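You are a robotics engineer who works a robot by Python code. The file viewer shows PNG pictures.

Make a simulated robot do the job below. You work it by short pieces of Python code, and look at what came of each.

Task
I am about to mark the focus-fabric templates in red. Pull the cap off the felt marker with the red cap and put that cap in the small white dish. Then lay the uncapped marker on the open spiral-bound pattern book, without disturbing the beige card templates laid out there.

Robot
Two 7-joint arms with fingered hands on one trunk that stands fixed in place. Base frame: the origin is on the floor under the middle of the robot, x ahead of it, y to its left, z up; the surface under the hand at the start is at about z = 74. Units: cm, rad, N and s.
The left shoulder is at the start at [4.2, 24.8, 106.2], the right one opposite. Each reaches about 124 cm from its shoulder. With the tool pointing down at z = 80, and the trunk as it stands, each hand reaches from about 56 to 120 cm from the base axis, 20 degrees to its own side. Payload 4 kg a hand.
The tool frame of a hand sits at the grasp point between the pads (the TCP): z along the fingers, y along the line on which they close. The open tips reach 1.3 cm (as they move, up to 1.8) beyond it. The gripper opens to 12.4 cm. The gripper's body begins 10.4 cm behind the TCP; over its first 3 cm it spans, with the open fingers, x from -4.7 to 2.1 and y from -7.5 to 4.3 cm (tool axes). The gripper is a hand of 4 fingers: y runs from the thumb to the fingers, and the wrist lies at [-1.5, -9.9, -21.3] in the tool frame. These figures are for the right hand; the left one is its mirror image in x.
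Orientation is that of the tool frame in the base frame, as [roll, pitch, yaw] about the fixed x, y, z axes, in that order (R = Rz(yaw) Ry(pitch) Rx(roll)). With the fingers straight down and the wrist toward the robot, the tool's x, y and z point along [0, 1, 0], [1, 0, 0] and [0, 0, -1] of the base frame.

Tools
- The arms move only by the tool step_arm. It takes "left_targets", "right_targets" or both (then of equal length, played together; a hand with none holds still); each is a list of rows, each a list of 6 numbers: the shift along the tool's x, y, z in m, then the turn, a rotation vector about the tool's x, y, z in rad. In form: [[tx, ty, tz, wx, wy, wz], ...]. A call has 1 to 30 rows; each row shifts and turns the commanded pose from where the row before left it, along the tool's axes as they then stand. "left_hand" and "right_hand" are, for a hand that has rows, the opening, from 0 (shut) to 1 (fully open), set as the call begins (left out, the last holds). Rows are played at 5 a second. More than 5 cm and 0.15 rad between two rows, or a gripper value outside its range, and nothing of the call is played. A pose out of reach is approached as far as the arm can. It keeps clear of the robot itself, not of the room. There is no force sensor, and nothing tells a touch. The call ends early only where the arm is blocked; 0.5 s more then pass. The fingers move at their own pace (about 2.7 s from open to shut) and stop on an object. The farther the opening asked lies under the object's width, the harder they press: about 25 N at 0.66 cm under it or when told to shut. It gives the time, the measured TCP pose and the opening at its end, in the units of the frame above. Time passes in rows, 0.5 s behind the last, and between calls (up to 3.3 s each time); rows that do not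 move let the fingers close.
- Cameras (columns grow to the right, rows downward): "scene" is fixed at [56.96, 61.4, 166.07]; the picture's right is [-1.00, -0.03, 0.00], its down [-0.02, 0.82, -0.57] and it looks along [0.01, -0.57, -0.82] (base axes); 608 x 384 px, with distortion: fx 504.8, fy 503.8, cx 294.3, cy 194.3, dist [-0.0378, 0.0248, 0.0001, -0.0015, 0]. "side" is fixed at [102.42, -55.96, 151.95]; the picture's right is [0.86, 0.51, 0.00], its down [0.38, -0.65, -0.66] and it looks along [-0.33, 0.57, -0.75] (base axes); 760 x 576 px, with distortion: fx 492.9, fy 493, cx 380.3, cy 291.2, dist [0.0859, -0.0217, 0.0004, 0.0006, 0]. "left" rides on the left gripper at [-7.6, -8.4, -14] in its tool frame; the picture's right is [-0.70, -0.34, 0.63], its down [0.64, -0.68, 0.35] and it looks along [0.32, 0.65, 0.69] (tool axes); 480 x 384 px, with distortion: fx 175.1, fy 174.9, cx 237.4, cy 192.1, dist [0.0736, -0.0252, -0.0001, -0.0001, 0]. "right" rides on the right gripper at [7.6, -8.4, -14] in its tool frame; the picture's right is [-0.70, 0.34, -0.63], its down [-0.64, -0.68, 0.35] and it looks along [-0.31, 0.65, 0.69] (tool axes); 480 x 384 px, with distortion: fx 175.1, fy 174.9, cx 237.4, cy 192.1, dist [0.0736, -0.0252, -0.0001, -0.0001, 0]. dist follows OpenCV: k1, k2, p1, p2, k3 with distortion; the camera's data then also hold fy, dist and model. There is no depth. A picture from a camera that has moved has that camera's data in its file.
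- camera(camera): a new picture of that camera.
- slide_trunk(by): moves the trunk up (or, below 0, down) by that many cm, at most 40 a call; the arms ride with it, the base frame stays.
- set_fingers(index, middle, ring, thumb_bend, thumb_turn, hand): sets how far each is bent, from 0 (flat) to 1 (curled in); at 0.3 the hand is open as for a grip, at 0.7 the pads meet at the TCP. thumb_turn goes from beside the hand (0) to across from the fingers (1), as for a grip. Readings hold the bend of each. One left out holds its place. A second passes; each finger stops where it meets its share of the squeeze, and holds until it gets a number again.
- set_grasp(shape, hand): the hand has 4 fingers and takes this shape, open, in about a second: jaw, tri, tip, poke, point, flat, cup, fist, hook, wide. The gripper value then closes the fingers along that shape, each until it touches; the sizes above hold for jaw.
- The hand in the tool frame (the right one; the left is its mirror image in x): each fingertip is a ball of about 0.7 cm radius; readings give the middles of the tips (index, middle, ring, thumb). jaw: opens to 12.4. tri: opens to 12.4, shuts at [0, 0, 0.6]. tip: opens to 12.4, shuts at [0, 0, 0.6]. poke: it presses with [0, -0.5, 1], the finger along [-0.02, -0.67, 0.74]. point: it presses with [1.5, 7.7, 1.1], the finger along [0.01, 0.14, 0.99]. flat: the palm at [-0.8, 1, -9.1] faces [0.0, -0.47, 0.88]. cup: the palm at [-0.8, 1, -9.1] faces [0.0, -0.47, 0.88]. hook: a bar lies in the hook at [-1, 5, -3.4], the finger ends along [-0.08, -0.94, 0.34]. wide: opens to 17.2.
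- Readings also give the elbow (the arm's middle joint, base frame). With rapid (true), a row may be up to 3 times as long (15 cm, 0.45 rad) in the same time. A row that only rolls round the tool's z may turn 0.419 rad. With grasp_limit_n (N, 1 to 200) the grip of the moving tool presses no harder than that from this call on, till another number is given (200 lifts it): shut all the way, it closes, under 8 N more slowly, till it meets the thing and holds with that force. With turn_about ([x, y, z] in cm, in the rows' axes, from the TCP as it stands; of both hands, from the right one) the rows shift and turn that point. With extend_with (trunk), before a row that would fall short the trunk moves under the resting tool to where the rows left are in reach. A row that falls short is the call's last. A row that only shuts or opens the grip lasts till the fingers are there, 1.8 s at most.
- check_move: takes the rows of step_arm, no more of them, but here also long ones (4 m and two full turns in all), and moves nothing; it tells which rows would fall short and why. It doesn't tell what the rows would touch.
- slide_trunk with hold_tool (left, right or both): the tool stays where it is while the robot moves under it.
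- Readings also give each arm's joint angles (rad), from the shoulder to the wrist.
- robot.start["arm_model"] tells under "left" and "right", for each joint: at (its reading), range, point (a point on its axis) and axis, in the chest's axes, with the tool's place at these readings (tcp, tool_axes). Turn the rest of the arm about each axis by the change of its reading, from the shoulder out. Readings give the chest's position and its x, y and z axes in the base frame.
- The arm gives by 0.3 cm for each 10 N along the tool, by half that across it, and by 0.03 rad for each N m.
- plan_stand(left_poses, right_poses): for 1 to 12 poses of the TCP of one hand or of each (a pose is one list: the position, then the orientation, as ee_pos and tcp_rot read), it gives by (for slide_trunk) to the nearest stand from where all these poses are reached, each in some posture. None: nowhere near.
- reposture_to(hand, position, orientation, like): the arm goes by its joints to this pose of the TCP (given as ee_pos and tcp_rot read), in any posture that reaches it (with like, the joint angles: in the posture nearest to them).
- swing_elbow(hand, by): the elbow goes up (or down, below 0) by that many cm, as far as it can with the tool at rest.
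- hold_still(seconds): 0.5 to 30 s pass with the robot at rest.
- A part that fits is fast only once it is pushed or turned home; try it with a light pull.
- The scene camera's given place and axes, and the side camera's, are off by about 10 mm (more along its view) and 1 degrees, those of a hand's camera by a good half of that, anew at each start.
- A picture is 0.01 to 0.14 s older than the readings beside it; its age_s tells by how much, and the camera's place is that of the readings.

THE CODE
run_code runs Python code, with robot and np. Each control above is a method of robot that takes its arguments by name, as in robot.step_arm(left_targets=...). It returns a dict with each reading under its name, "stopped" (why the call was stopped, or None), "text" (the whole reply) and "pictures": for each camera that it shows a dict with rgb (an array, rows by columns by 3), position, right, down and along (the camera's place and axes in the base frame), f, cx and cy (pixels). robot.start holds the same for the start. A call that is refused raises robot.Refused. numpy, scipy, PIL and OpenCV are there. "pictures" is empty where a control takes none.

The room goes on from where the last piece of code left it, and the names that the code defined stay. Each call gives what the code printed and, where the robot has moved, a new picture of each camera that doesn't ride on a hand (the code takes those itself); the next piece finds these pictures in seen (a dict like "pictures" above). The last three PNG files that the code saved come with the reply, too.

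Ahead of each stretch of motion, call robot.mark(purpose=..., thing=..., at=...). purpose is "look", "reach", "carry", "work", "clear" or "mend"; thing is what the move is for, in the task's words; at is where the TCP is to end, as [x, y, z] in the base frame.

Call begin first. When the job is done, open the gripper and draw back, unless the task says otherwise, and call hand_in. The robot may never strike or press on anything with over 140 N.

Request:
begin()

```text
The code runs in /workdir/runs/start0.
clock: 0.0
left_ee_pos: [54.68, 42.54, 99.54]
left_tcp_rot: [-3.14, 0.004, 1.569]
left_finger_gap: 12.4
left_shape: jaw
left_bend: [0.3, 0.3, 0.3, 0.3, 0.98]
left_fingertips: [[-0.76, 6.88, 0.53], [0.91, 6.89, 0.46], [2.61, 7.05, -0.05], [0.03, -6.81, 0.09]]
left_joint angles: [0.817, 1.234, -0.136, 2.316, 1.239, -1.712, 0.747]
left_elbow: [17.94, 73.47, 94.52]
right_ee_pos: [62.67, -8.43, 92.11]
right_tcp_rot: [-3.141, 0.001, 1.571]
right_finger_gap: 12.41
right_shape: jaw
right_bend: [0.3, 0.3, 0.3, 0.3, 0.98]
right_fingertips: [[0.77, 6.91, 0.44], [-0.85, 6.86, 0.5], [-2.57, 6.98, 0.03], [-0.02, -6.94, 0.07]]
right_joint angles: [1.241, 0.548, -0.845, 2.225, 0.766, -1.997, 1.133]
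right_elbow: [46.02, -49.57, 86.82]
trunk travel left (down, up): [-22.5, 25.3]
chest position: [0.69, 0.27, 106.61]
chest axes: [[0.9875, -0.0003, -0.1574], [0.0, 1.0, -0.0022], [0.1574, 0.0022, 0.9875]]
at 0 s; pictures: scene, side
```

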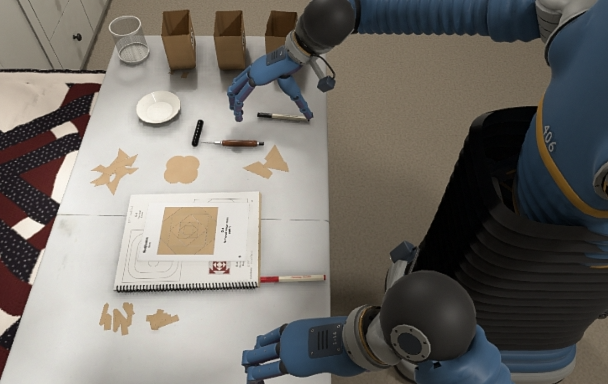

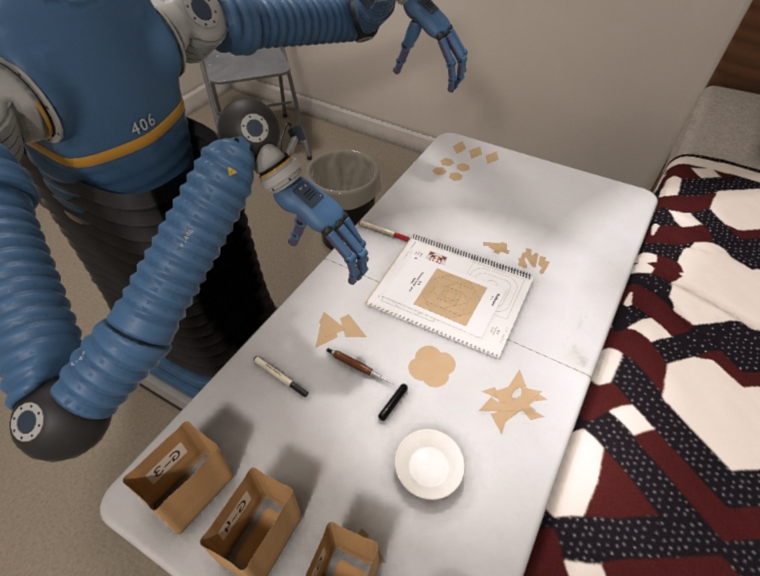

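```python
from PIL import Image
import cv2, json
print(robot.start.keys())
P=robot.start['pictures']
for k,v in P.items():
    print(k,{a:b for a,b in v.items() if a!='rgb'})
print(robot.start['arm_model'])
def crop(p,box,s,name):
    im=Image.fromarray(p['rgb']).crop(box); im=im.resize((im.width*s,im.height*s),Image.BICUBIC); im.save(name)
crop(P['scene'],(100,170,350,340),5,'a.png')
L=robot.camera(camera='left'); R=robot.camera(camera='right')
print(L.keys())
Image.fromarray(np.hstack([L['pictures']['left']['rgb'],R['pictures']['right']['rgb']])).resize((1920,768),Image.BICUBIC).save('b.png')
crop(P['side'],(330,190,570,380),5,'c.png')
```

```text
dict_keys(['stopped', 'text', 'clock', 'left_ee_pos', 'left_tcp_rot', 'left_finger_gap', 'left_shape', 'left_bend', 'left_fingertips', 'left_joint angles', 'left_elbow', 'right_ee_pos', 'right_tcp_rot', 'right_finger_gap', 'right_shape', 'right_bend', 'right_fingertips', 'right_joint angles', 'right_elbow', 'trunk travel left (down, up)', 'chest position', 'chest axes', 'pictures', 'arm_model'])
scene {'position': array([ 56.96,  61.4 , 166.07]), 'right': array([-0.9997, -0.0252,  0.    ]), 'down': array([-0.0207,  0.8211, -0.5704]), 'along': array([ 0.0144, -0.5702, -0.8214]), 'f': 504.8, 'cx': 294.3, 'cy': 194.3, 'fy': 503.8, 'dist': array([-0.0378,  0.0248,  0.0001, -0.0015,  0.    ]), 'model': 'radial', 'age_s': 0.117}
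right {'position': array([ 54.22,  -0.8 , 106.11]), 'right': array([ 0.3375, -0.6953,  0.6346]), 'down': array([-0.6829, -0.6448, -0.3432]), 'along': array([ 0.6478, -0.3176, -0.6925]), 'f': 175.1, 'cx': 237.4, 'cy': 192.1, 'fy': 174.9, 'dist': array([ 0.0736, -0.0252, -0.0001, -0.0001,  0.    ]), 'model': 'radial', 'age_s': 0.117}
left {'position': array([ 46.3 ,  34.93, 113.58]), 'right': array([-0.3377, -0.6962, -0.6334]), 'down': array([-0.6827,  0.6444, -0.3444]), 'along': array([ 0.6479,  0.3162, -0.693 ]), 'f': 175.1, 'cx': 237.4, 'cy': 192.1, 'fy': 174.9, 'dist': array([ 0.0736, -0.0252, -0.0001, -0.0001,  0.    ]), 'model': 'radial', 'age_s': 0.103}
side {'position': array([102.42, -55.96, 151.95]), 'right': array([0.8617, 0.5074, 0.    ]), 'down': array([ 0.3821, -0.6488, -0.6581]), 'along': array([-0.3339,  0.567 , -0.753 ]), 'f': 492.9, 'cx': 380.3, 'cy': 291.2, 'fy': 493.0, 'dist': array([ 0.0859, -0.0217,  0.0004,  0.0006,  0.    ]), 'model': 'radial', 'age_s': 0.122}
{'left': {'at': [0.81594, 1.23325, -0.13666, 2.31605, 1.23953, -1.71199, 0.74718], 'range': [[-1.15192, 2.96706], [-0.40143, 2.56563], [-2.56563, 2.56563], [0.03491, 2.51327], [-2.86234, 2.86234], [-2.00713, 2.00713], [-3.00197, 3.00197]], 'point': [[3.49, 16.04, 0.18], [3.49, 24.57, 0.2], [7.26, 39.3, -3.29], [18.88, 73.5, -9.11], [27.61, 65.57, 1.39], [40.72, 43.56, 21.62], [44.69, 43.57, 17.81]], 'axis': [[0.0003, -1.0, -0.0022], [0.6819, -0.0013, 0.7315], [-0.2419, -0.9441, 0.2238], [0.5909, -0.3263, -0.7378], [-0.4016, 0.6743, -0.6198], [-0.4694, -0.7326, -0.4928], [-0.7221, -0.0027, 0.6918]], 'slides': [False, False, False, False, False, False, False], 'tcp': [53.91, 42.13, 2.16], 'tool_axes': [[-0.001, 1.0, 0.0029], [0.9871, 0.0005, 0.1603], [0.1603, 0.003, -0.9871]]}, 'right': {'at': [1.24145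, 0.54873, -0.84561, 2.22529, 0.76672, -1.99613, 1.13237], 'range': [[-1.15192, 2.96706], [-0.40143, 2.56563], [-2.56563, 2.56563], [0.03491, 2.51327], [-2.86234, 2.86234], [-2.00713, 2.00713], [-3.00197, 3.00197]], 'point': [[3.5, -16.51, 0.11], [3.51, -25.04, 0.09], [16.12, -33.16, -4.17], [47.69, -49.79, -12.28], [50.85, -37.24, -3.23], [49.83, -10.38, 15.29], [53.81, -10.37, 11.48]], 'axis': [[0.0003, -1.0, -0.0022], [-0.3192, 0.0019, -0.9477], [0.8087, -0.5208, -0.2734], [-0.0888, -0.5677, 0.8184], [-0.0311, 0.8228, 0.5674], [0.6267, -0.4262, 0.6524], [0.7221, 0.0028, -0.6918]], 'slides': [False, False, False, False, False, False, False], 'tcp': [63.03, -8.81, -4.16], 'tool_axes': [[-0.0007, 1.0, 0.0033], [0.9871, 0.0002, 0.1604], [0.1604, 0.0033, -0.9871]]}}
dict_keys(['stopped', 'text', 'taken', 'pictures'])
at 0 s; pictures: a.png, b.png, c.png
```

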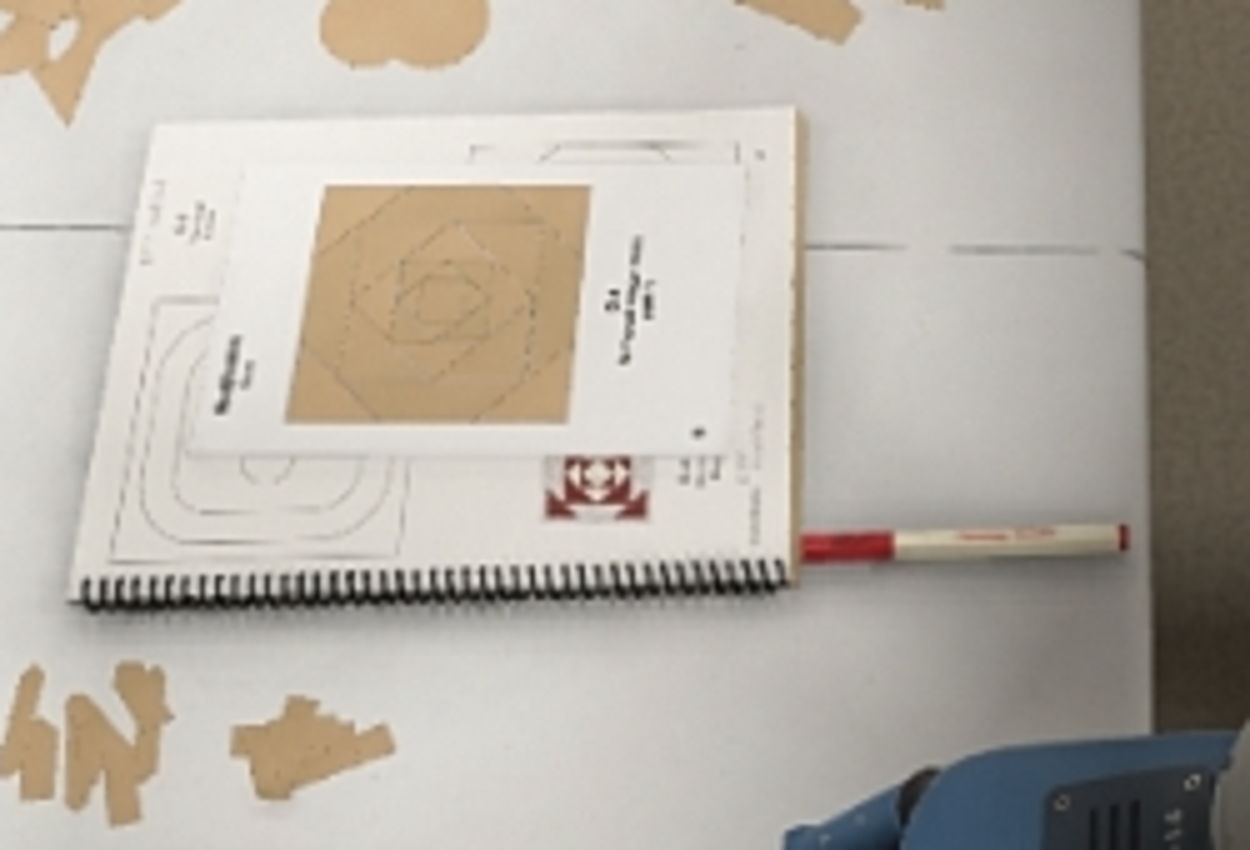

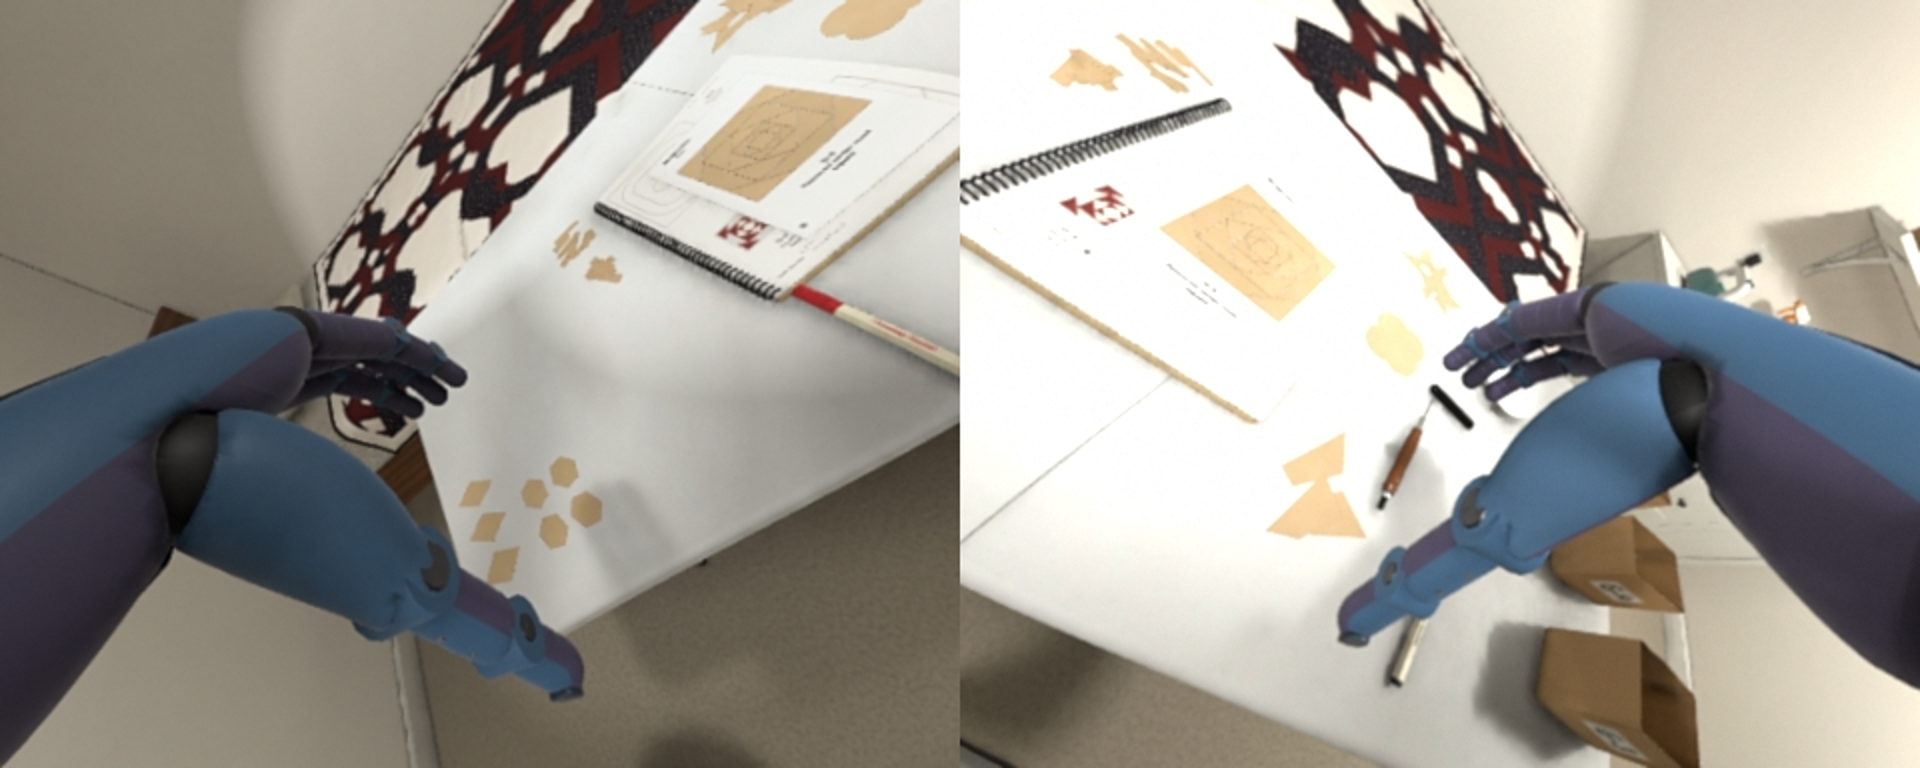

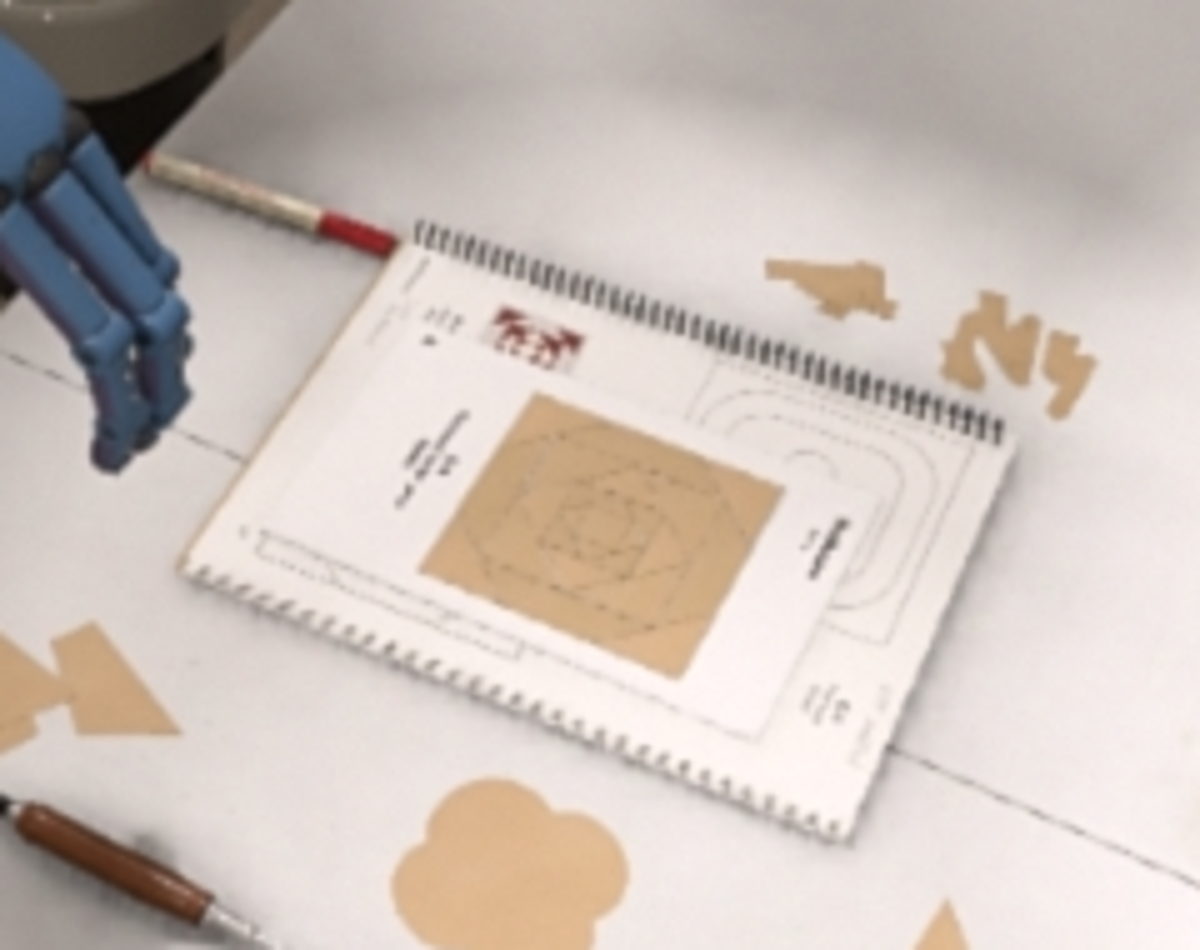

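```python
from scipy.spatial.transform import Rotation as Rot
from scipy.optimize import least_squares
def Kd(p): return np.array([[p['f'],0,p['cx']],[0,p['fy'],p['cy']],[0,0,1.]]),np.array(p['dist'],float)
def ray(p,u,v):
    K,d=Kd(p)
    x=cv2.undistortPointsIter(np.array([[[u,v]]],float),K,d,None,None,(cv2.TERM_CRITERIA_COUNT|cv2.TERM_CRITERIA_EPS,100,1e-9))[0,0]
    r=x[0]*np.array(p['right'])+x[1]*np.array(p['down'])+np.array(p['along'])
    return np.array(p['position'],float),r/np.linalg.norm(r)
def onz(p,u,v,z):
    o,r=ray(p,u,v); return o+r*(z-o[2])/r[2]
def proj(p,X):
    K,d=Kd(p); X=np.atleast_2d(X)-np.array(p['position'])
    C=np.stack([X@p['right'],X@p['down'],X@p['along']],1)
    return cv2.projectPoints(C,np.zeros(3),np.zeros(3),K,d)[0][:,0]
def tri(obs):
    A=np.zeros((3,3));b=np.zeros(3);rs=[]
    for p,u,v in obs:
        o,r=ray(p,u,v);M=np.eye(3)-np.outer(r,r);A+=M;b+=M@o;rs.append((o,M))
    X=np.linalg.solve(A,b)
    return X.round(2),[round(float(np.linalg.norm(M@(X-o))),2) for o,M in rs]
S0=P['scene'];D0=P['side'];L0=L['pictures']['left'];R0=R['pictures']['right']
def s5(u,v): return (S0,100+(u+.5)/5-.5,170+(v+.5)/5-.5)
def d5(u,v): return (D0,330+(u+.5)/5-.5,190+(v+.5)/5-.5)
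def l2(u,v): return (L0,(u+.5)/2-.5,(v+.5)/2-.5)
def r2(u,v): return (R0,(u-960+.5)/2-.5,(v+.5)/2-.5)
pts={'sq_near_left':[s5(569,423),d5(537,392),l2(766,202),r2(1161,227)],
'sq_far_left':[s5(286,422),d5(786,487),l2(678,174),r2(1247,184)],
'sq_far_right':[s5(326,185),d5(681,681),l2(766,85),r2(1335,267)],
'sq_near_right':[s5(592,185),d5(419,571),l2(872,98),r2(1281,320)],
'capjoint':[s5(893,545),d5(322,222),l2(837,308)],
'tail':[s5(1130,537),d5(143,160)],
'capend':[s5(802,548),d5(396,247),l2(794,291)],
}
for k,o in pts.items():
    print(k,tri(o),'fixed',tri(o[:2]), [onz(*x,75).round(1) for x in o])
crop(P['scene'],(90,0,350,200),5,'a.png')
crop(P['side'],(230,290,570,576),4,'c.png')
crop(L0,(280,20,480,220),5,'b.png')
```

```text
sq_near_left (array([74.77, 13.71, 74.84]), [0.36, 0.74, 1.0, 0.5]) fixed (array([75.04, 13.66, 75.1 ]), [0.5, 0.5]) [array([74.6, 13.4, 75. ]), array([75.5, 13.9, 75. ]), array([73.5, 13.9, 75. ]), array([75.2, 14. , 75. ])]
sq_far_left (array([86.28, 14.14, 74.73]), [0.55, 0.54, 0.51, 0.18]) fixed (array([86.46, 13.89, 75.17]), [0.4, 0.4]) [array([86.1, 13.7, 75. ]), array([86.8, 14.2, 75. ]), array([85.3, 14.6, 75. ]), array([86. , 14.2, 75. ])]
sq_far_right (array([86.6 ,  2.67, 74.81]), [0.57, 0.58, 0.35, 0.41]) fixed (array([86.82,  2.39, 75.2 ]), [0.44, 0.44]) [array([86.5,  2.1, 75. ]), array([87.2,  2.7, 75. ]), array([85.9,  2.9, 75. ]), array([86.2,  3. , 75. ])]
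sq_near_right (array([75.25,  2.33, 75.13]), [0.5, 0.58, 0.51, 0.45]) fixed (array([75.38,  2.16, 75.19]), [0.51, 0.51]) [array([75. ,  1.8, 75. ]), array([75.8,  2.5, 75. ]), array([74.7,  2.3, 75. ]), array([75.7,  2.7, 75. ])]
capjoint (array([61.29, 18.84, 74.46]), [0.53, 0.66, 0.58]) fixed (array([61.63, 18.65, 74.9 ]), [0.46, 0.46]) [array([61.2, 18.5, 75. ]), array([62.1, 18.7, 75. ]), array([60.5, 19.3, 75. ])]
tail (array([52.26, 18.11, 74.95]), [0.42, 0.42]) fixed (array([52.26, 18.11, 74.95]), [0.42, 0.42]) [array([51.9, 17.9, 75. ]), array([52.7, 18.1, 75. ])]
capend (array([64.93, 19.12, 74.32]), [0.65, 0.76, 0.67]) fixed (array([65.29, 18.88, 74.87]), [0.54, 0.54]) [array([64.8, 18.7, 75. ]), array([65.9, 18.9, 75. ]), array([63.9, 19.7, 75. ])]
at 0 s; pictures: a.png, c.png, b.png
```

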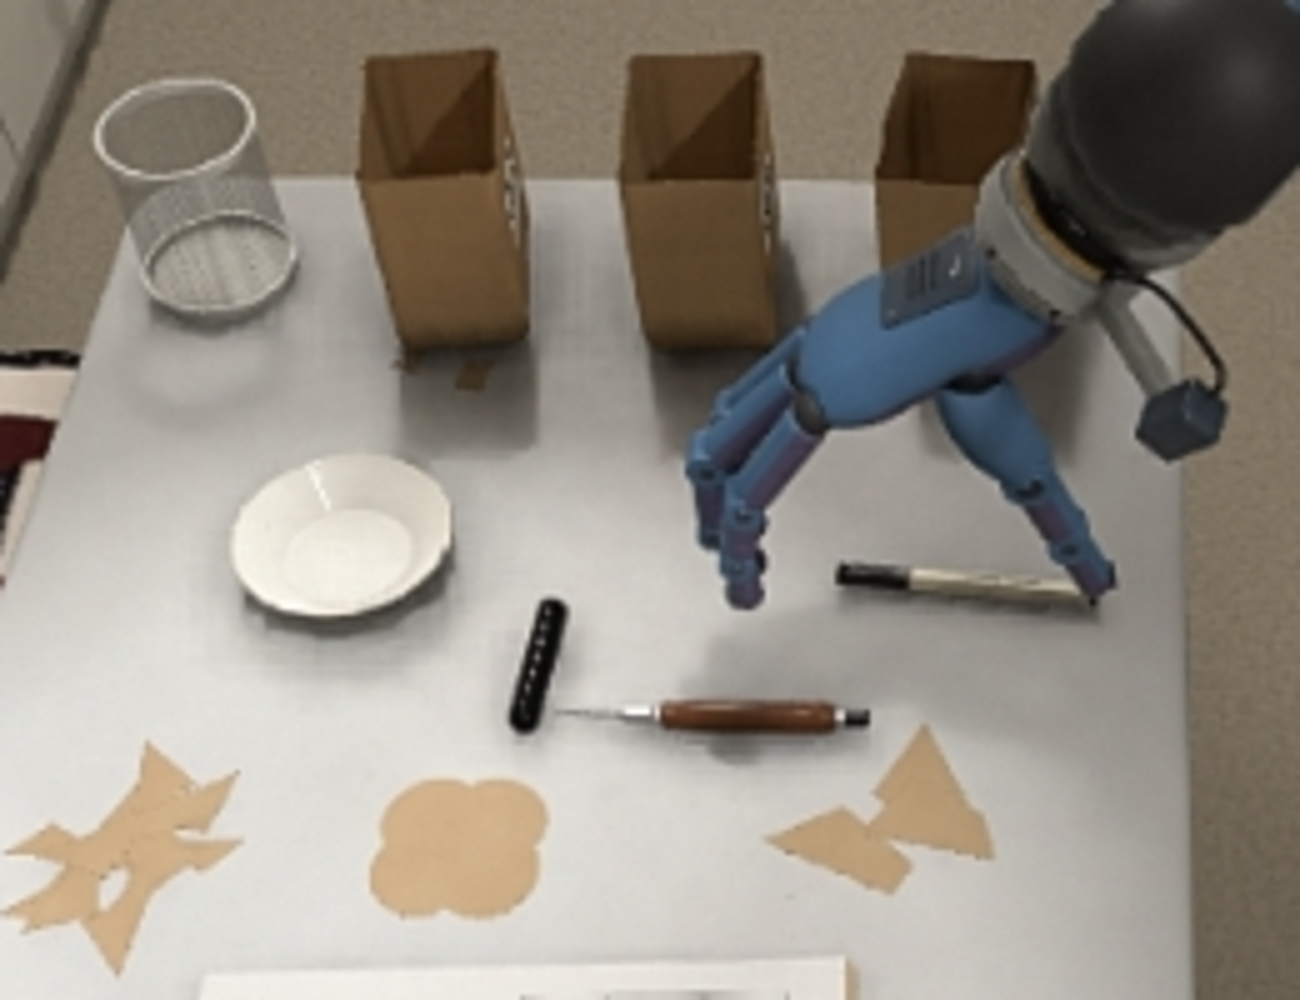

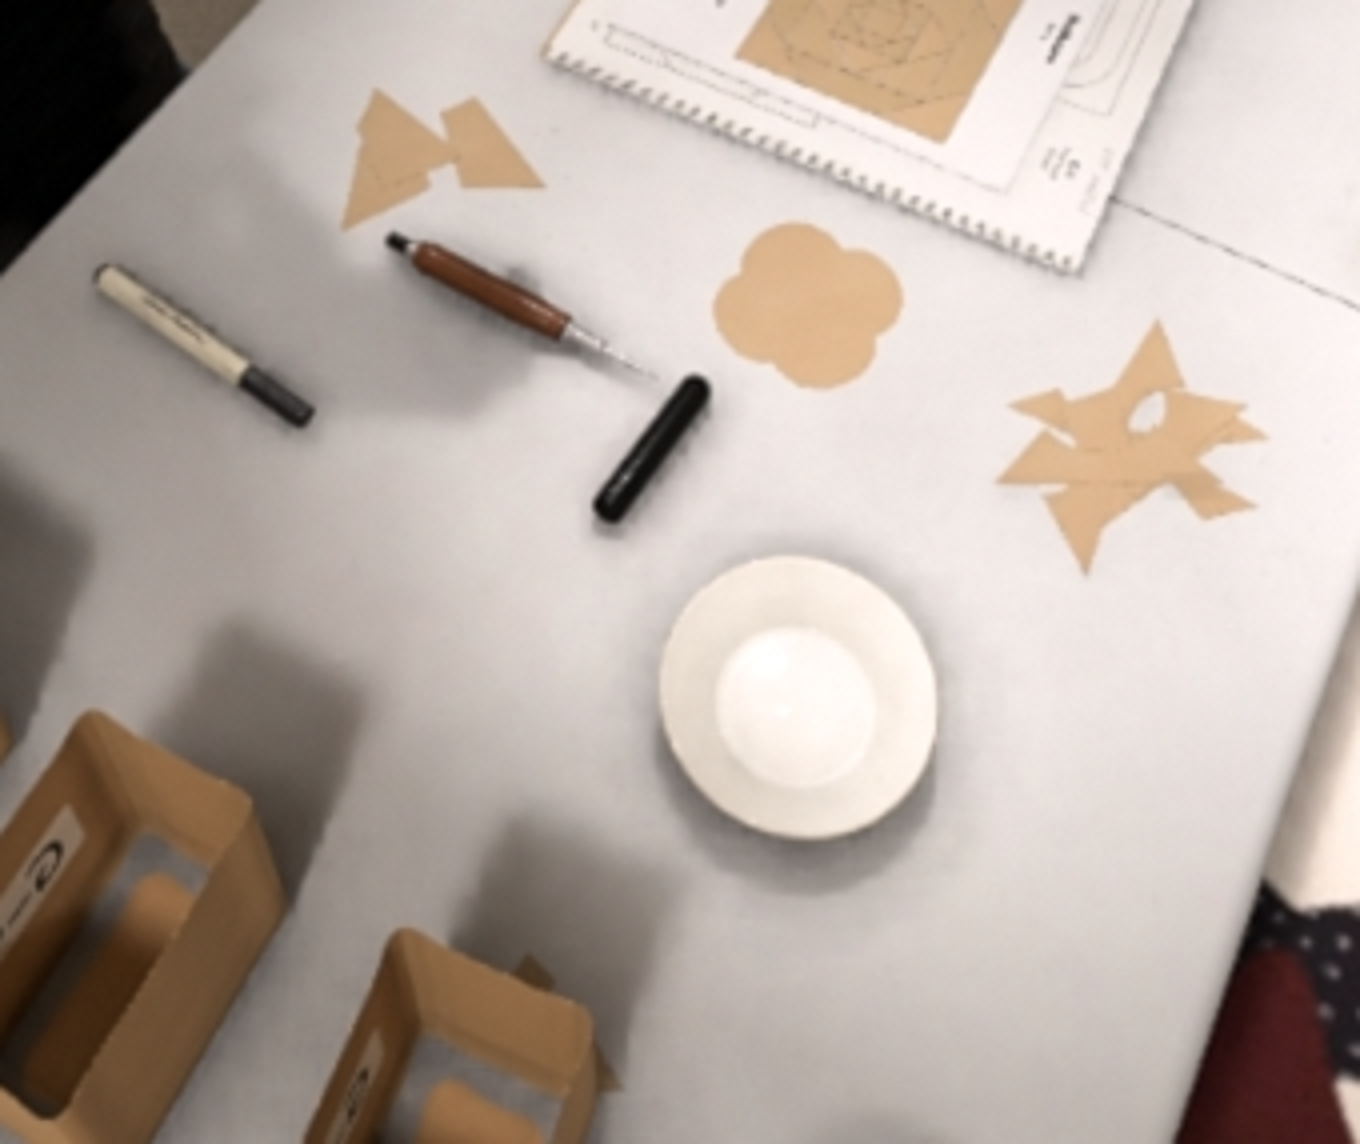

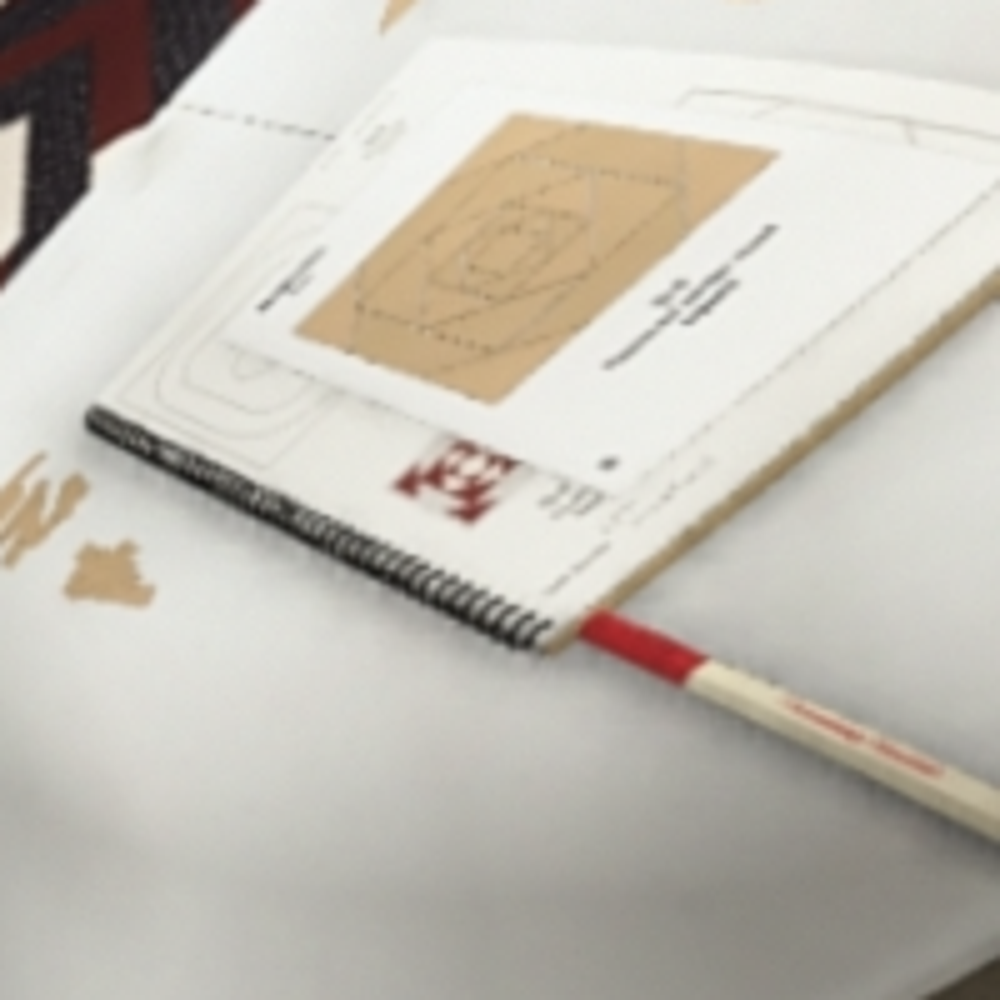

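```python
from PIL import ImageDraw
def pose(r,h): return np.array(r[h+'_ee_pos'],float),Rot.from_euler('xyz',r[h+'_tcp_rot']).as_matrix()
def tips(r,h):
    p,Rm=pose(r,h); return p+np.array(r[h+'_fingertips'])@Rm.T
def view(p,box,s,X=None,rad=0.7,gam=1.0):
    a=(255*(p['rgb']/255.)**gam).astype(np.uint8)
    im=Image.fromarray(a).crop(box); im=im.resize((im.width*s,im.height*s),Image.BICUBIC)
    if X is not None:
        d=ImageDraw.Draw(im); X=np.atleast_2d(X)
        for x,uv in zip(X,proj(p,X)):
            u=(uv[0]-box[0]+.5)*s-.5; v=(uv[1]-box[1]+.5)*s-.5
            r=rad*p['f']/((x-p['position'])@p['along'])*s
            d.ellipse([u-r,v-r,u+r,v+r],outline=(0,255,0))
    return im
def sheet(ims,name,cols=None):
    cols=cols or len(ims); w=max(i.width for i in ims);h=max(i.height for i in ims)
    o=Image.new('RGB',(w*cols,h*((len(ims)+cols-1)//cols)))
    for k,i in enumerate(ims): o.paste(i,(w*(k%cols),h*(k//cols)))
    o.save(name)
st=robot.start
TL,TR=tips(st,'left'),tips(st,'right')
print(proj(S0,TL),proj(S0,TR),proj(D0,TL),proj(D0,TR),proj(L0,TL),proj(R0,TR),sep='\n')
sheet([view(S0,(220,70,320,130),8,TR,gam=.7),view(S0,(230,324,330,384),8,TL,gam=.7),view(D0,(280,230,380,290),8,TR,gam=.7),view(D0,(380,40,480,100),8,TL,gam=.7)],'a.png',2)
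sheet([view(L0,(180,160,310,360),5,TL,gam=.7),view(R0,(170,160,300,360),5,TR,gam=.7)],'b.png')
sheet([view(D0,(420,130,520,200),8),view(L0,(220,220,320,300),8)],'c.png')
```

```text
[[263.12539378 361.01600555]
 [262.22717296 373.73298214]
 [259.91776185 386.17949591]
 [367.70553095 368.72357404]]
[[239.79354758 121.68112987]
 [240.76706508 115.96679951]
 [240.70338495 108.1522121 ]
 [309.26806811 118.74220239]]
[[446.36158379  88.35924599]
 [449.77704505  84.79197106]
 [454.06499531  79.38265539]
 [393.55287079  69.83354098]]
[[357.9842149  266.39521131]
 [352.60882707 272.5074852 ]
 [347.49356624 277.34272954]
 [289.29015814 239.0477852 ]]
[[232.04070832 184.27237344]
 [222.81394328 192.52105702]
 [211.06447197 198.71454087]
 [279.47637551 310.90865963]]
[[243.62223609 183.33429135]
 [251.77440187 192.02045762]
 [263.33900921 198.61972735]
 [194.90922918 311.72324699]]
at 0 s; pictures: a.png, b.png, c.png
```

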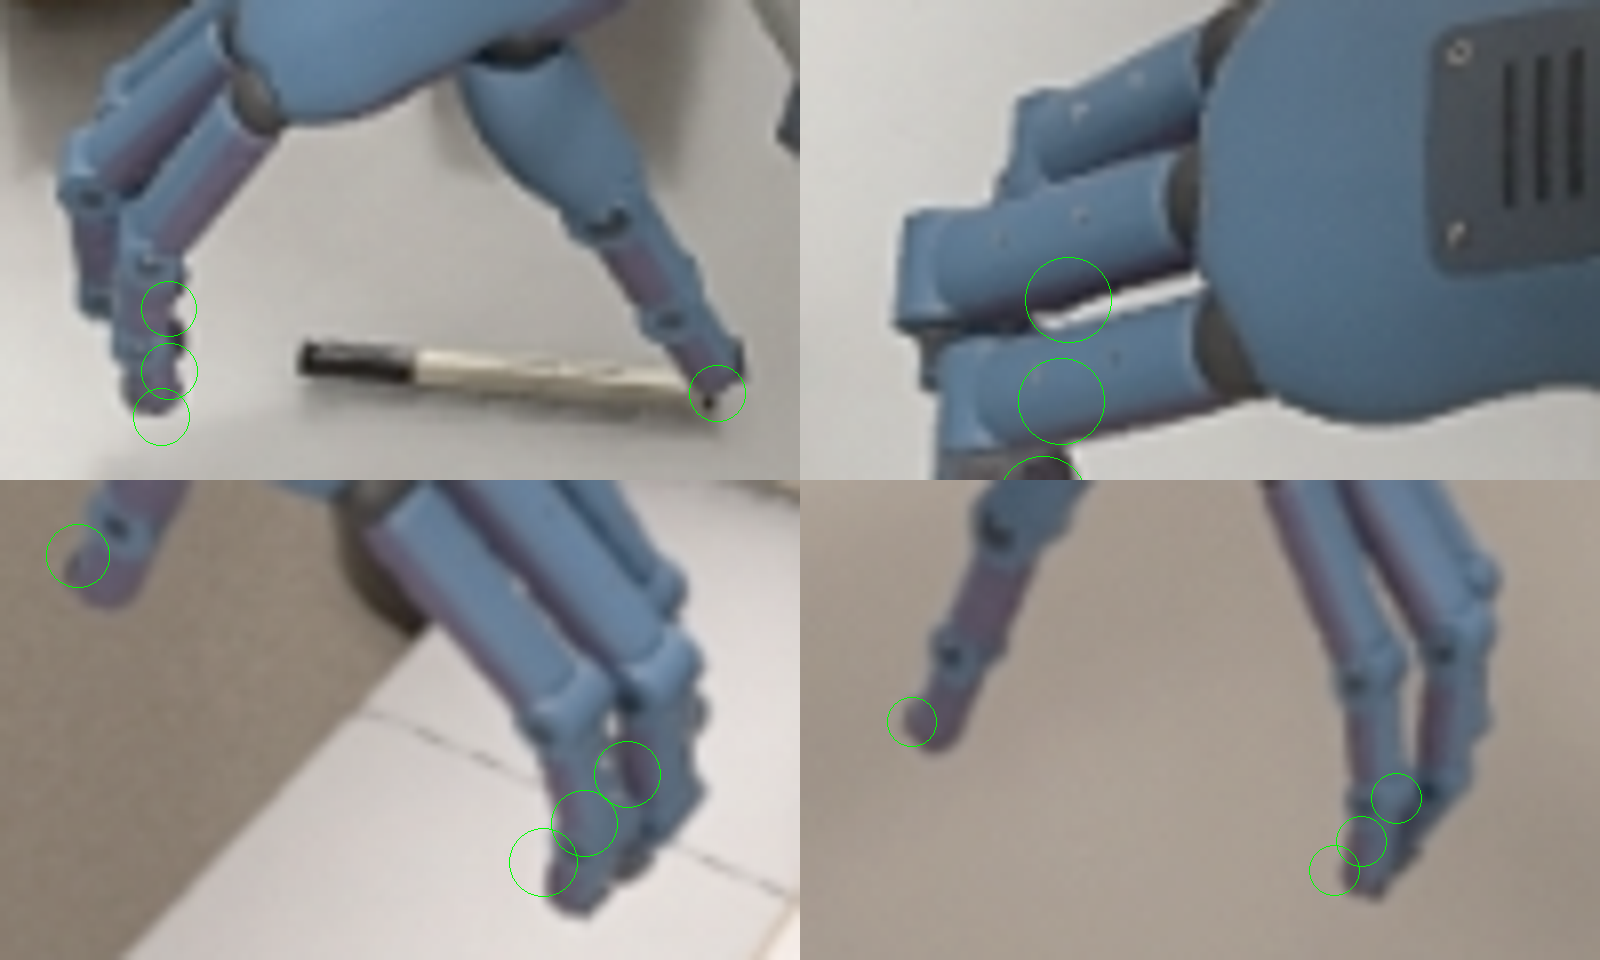

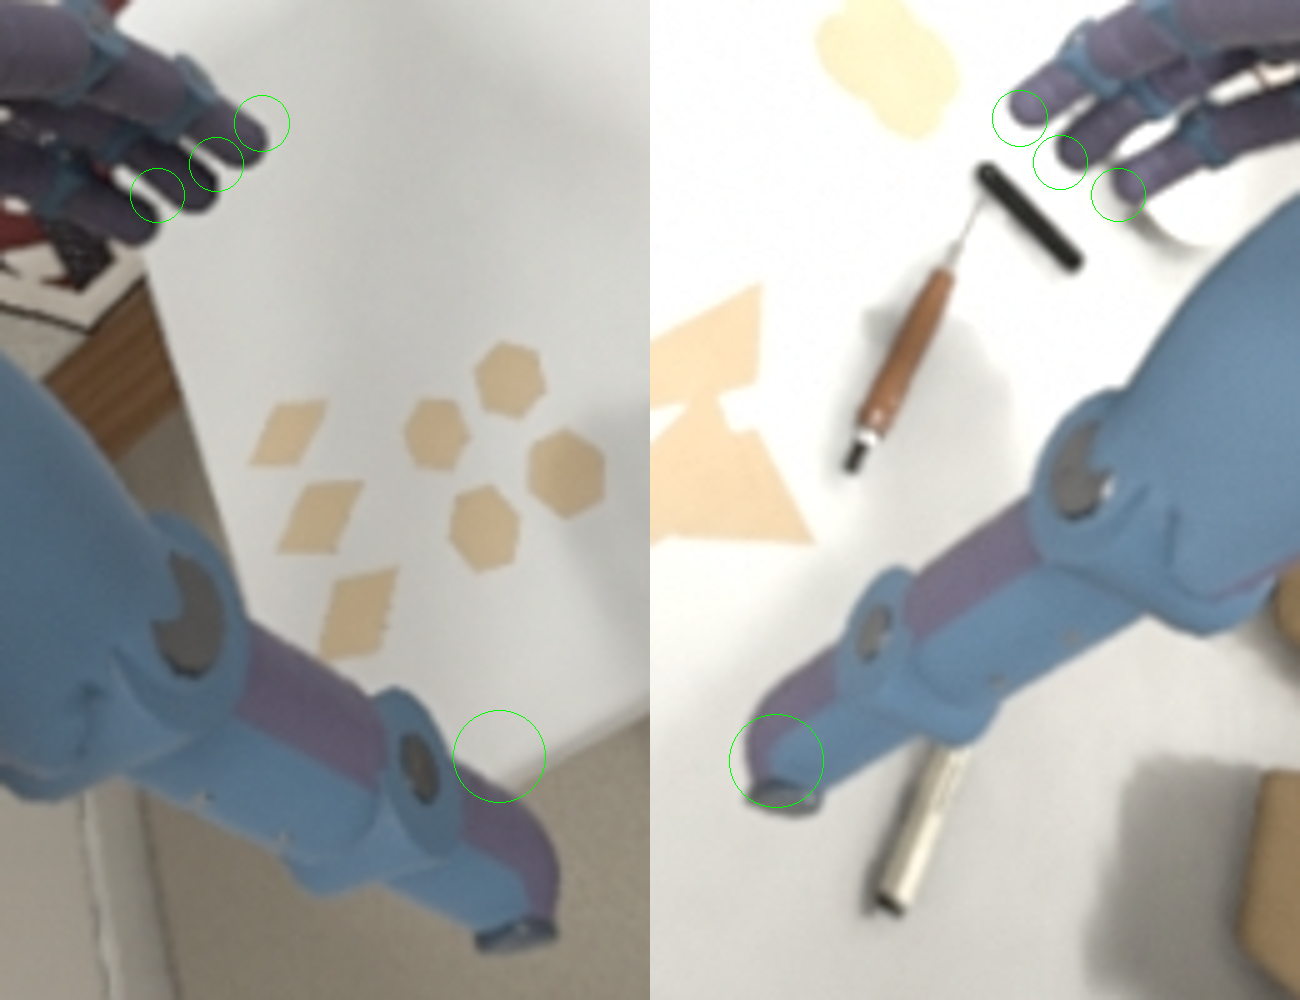

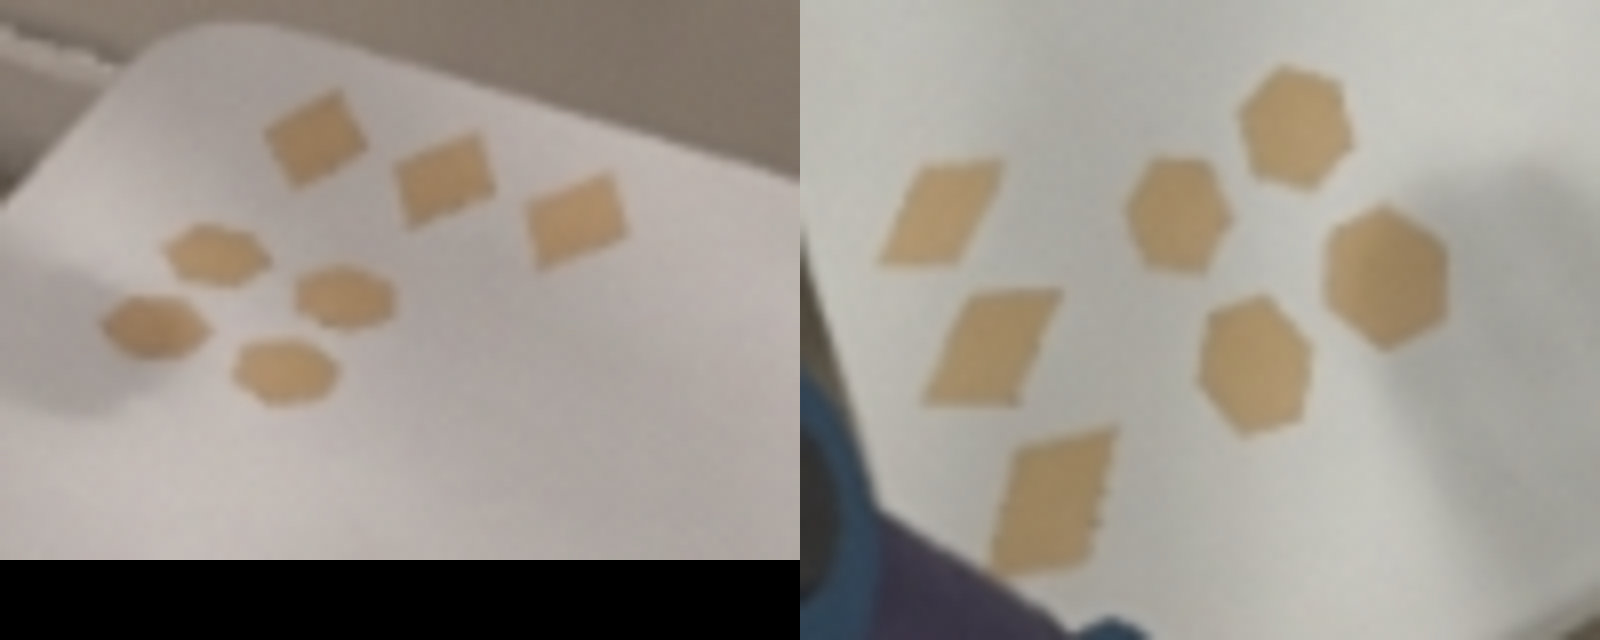

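```python
def px(box,s,u,v): return (box[0]+(u+.5)/s-.5, box[1]+(v+.5)/s-.5)
IM={'S0':('scene',S0),'D0':('side',D0),'L0':('left',L0),'R0':('right',R0)}
def corr(p,d):
    q=dict(p); A=np.stack([p['right'],p['down'],p['along']],1)
    q['position']=np.array(p['position'])+A@d[:3]
    B=A@Rot.from_rotvec(d[3:]).as_matrix()
    q['right'],q['down'],q['along']=B.T
    return q
OB={} # name -> (plane, [(img,u,v,sig)])
def add(n,plane,*o):
    OB.setdefault(n,[plane,[]])[1].extend([(a,*b,0.4) for a,b in o])
sA=lambda u,v:('S0',px((100,170),5,u,v)); dA=lambda u,v:('D0',px((330,190),5,u,v))
sB=lambda u,v:('S0',px((90,0),5,u,v)); dB=lambda u,v:('D0',px((230,290),4,u,v))
lB=lambda u,v:('L0',px((280,20),5,u,v)); rA=lambda u,v:('R0',px((0,0),2,u-960,v))
dC=lambda u,v:('D0',px((420,130),8,u,v)); lC=lambda u,v:('L0',px((220,220),8,u-800,v))
rB=lambda u,v:('R0',px((170,160),5,u-650,v))
add('sqNL','book',sA(569,423),dA(537,392),lB(498,407),rA(1161,227))
add('sqFL','book',sA(286,422),dA(786,487),lB(292,333),rA(1247,184))
add('sqFR','book',sA(326,185),dA(681,681),lB(513,112),rA(1335,267))
add('sqNR','book',sA(592,185),dA(419,571),lB(782,151),rA(1281,320))
add('A','table',sB(926,724),dB(342,232),rB(816,544))
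add('B','table',sB(995,858),dB(376,88),rA(1266,531))
add('C','table',sB(765,840),dB(546,187),rB(762,282))
add('D','table',sB(893,893),dB(475,96),rA(1283,467))
add('E','table',sB(118,977),dB(1159,318))
add('F','table',sB(148,739),dB(1087,576))
add('G','table',sB(241,771),dB(996,482))
add('H','table',sB(243,841),dB(1007,405))
add('clover','table',sB(460,847),dB(808,305),rB(887,65))
add('h1','table',dC(286,373),lC(1297,128));add('h2','table',dC(346,298),lC(1179,215))
add('h3','table',dC(155,328),lC(1386,278));add('h4','table',dC(216,256),lC(1255,366))
add('d1','table',dC(577,221),lC(941,213));add('d2','table',dC(445,181),lC(992,348));add('d3','table',dC(316,139),lC(1053,502))
add('joint',None,sA(893,545),dA(322,222),lB(697,671))
add('tail',None,sA(1130,537),dA(143,160))
add('bookNR',None,sA(796,106),dA(186,560))
FIX=[('S0',px((220,70),8,152,384),TR[0],.7),('S0',px((220,70),8,714,364),TR[3],.7),
('D0',px((280,230),8,108,97),TR[3],.7),('D0',px((280,230),8,578,402),TR[2],.8),('D0',px((380,40),8,135,244),TL[3],.7),('D0',px((380,40),8,566,392),TL[0],.8),
('L0',px((180,160),5,243,141),TL[0],1.2),('L0',px((180,160),5,193,188),TL[1],1.2),('L0',px((180,160),5,133,221),TL[2],1.2),('L0',px((180,160),5,512,868),TL[3],2.5),
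('R0',px((170,160),5,383,104),TR[0],1.2),('R0',px((170,160),5,430,146),TR[1],1.2),('R0',px((170,160),5,487,181),TR[2],1.2),('R0',px((170,160),5,140,752),TR[3],2.5)]
CN=['scene','side','left','right']
def ba(verbose=True):
    names=list(OB); X0=[tri([(IM[a][1],u,v) for a,u,v,s in OB[n][1]])[0] for n in names]
    mov=[k for k in IM if IM[k][0] in('left','right')]
    x0=np.r_[np.zeros(24),74,75,np.zeros(6*len(mov)),np.ravel(X0)]
    o=26+6*len(mov)
    def cams(x):
        C={}
        for k,(c,p) in IM.items():
            d=x[6*CN.index(c):6*CN.index(c)+6].copy()
            if k in mov: d+=x[26+6*mov.index(k):32+6*mov.index(k)]
            C[k]=corr(p,d)
        return C
    def res(x):
        C=cams(x); r=[]
        for i,c in enumerate(CN):
            s=np.array([.7,.7,1.2,.012,.012,.012])*(1 if i<2 else .6); r+=list(x[6*i:6*i+6]/s)
        r+=list(x[26:o]/np.tile([.06,.06,.06,.003,.003,.003],len(mov)))
        r.append((x[24]-74)/.5)
        for i,n in enumerate(names):
            X=x[o+3*i:o+3*i+3]; pl,ob=OB[n]
            if pl: r.append((X[2]-x[24 if pl=='table' else 25])/.04)
            for a,u,v,s in ob: r+=list((proj(C[a],X)[0]-[u,v])/s)
        for a,uv,X,s in FIX: r+=list((proj(C[a],X)[0]-uv)/s)
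        return np.array(r)
    s=least_squares(res,x0,loss='soft_l1',f_scale=1.5); x=s.x
    cov=np.linalg.inv(s.jac.T@s.jac); sd=np.sqrt(np.diag(cov))
    CAL={c:x[6*i:6*i+6] for i,c in enumerate(CN)}
    PT={n:x[o+3*i:o+3*i+3] for i,n in enumerate(names)}
    if verbose:
        print('rms',np.sqrt(np.mean(s.fun**2)),'max',np.abs(s.fun).max(),'table',x[24],sd[24],'book',x[25],sd[25])
        for c in CN: print(c,CAL[c].round(3))
        for i,n in enumerate(names): print(n,PT[n].round(2),sd[o+3*i:o+3*i+3].round(2))
    return CAL,PT,cams(x),x[24],x[25]
CAL,PT,CC,ZT,ZB=ba()
sheet([view(S0,(250,262,335,295),14),view(D0,(350,212,435,250),14),view(L0,(385,130,480,200),10)],'a.png',1)
```

```text
rms 0.7446229711175538 max 4.818081831991066 table 73.91362710557203 0.13208778112421035 book 74.8214572596677 0.1356959507946223
scene [ 0.07  -0.215  0.21  -0.01  -0.     0.002]
side [-0.879 -0.953  0.238 -0.006  0.002 -0.   ]
left [ 2.780e-01 -4.850e-01  1.227e+00  3.000e-03  4.000e-03  1.000e-03]
right [-0.473  0.513 -0.019  0.008  0.002  0.002]
sqNL [74.61 14.07 74.82] [0.11 0.11 0.14]
sqFL [85.93 14.42 74.81] [0.13 0.11 0.14]
sqFR [86.29  2.99 74.82] [0.13 0.12 0.14]
sqNR [74.95  2.63 74.84] [0.11 0.1  0.14]
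A [ 63.5  -15.8   73.92] [0.1  0.11 0.14]
B [59.89 -7.8  73.92] [0.09 0.1  0.14]
C [70.51 -8.64 73.92] [0.1  0.1  0.13]
D [64.5  -5.79 73.93] [0.09 0.1  0.14]
E [98.58 -0.48 73.91] [0.17 0.14 0.14]
F [100.27 -14.    73.92] [0.18 0.14 0.14]
G [ 95.4  -12.03  73.93] [0.17 0.14 0.14]
H [94.43 -8.19 73.9 ] [0.17 0.14 0.14]
clover [84.43 -8.04 73.88] [0.13 0.12 0.14]
h1 [63.73 47.02 73.91] [0.14 0.15 0.14]
h2 [63.73 51.67 73.91] [0.14 0.17 0.14]
h3 [58.99 47.07 73.91] [0.13 0.15 0.14]
h4 [59.   51.68 73.91] [0.14 0.17 0.14]
d1 [68.69 59.56 73.91] [0.17 0.21 0.14]
d2 [63.86 59.57 73.91] [0.16 0.21 0.14]
d3 [59.06 59.52 73.92] [0.15 0.21 0.14]
joint [61.2  19.08 74.55] [0.09 0.1  0.15]
tail [51.79 18.49 74.53] [0.11 0.12 0.18]
bookNR [66.37 -1.67 74.78] [0.1  0.11 0.16]
at 0 s; pictures: none, as the robot has not moved
```

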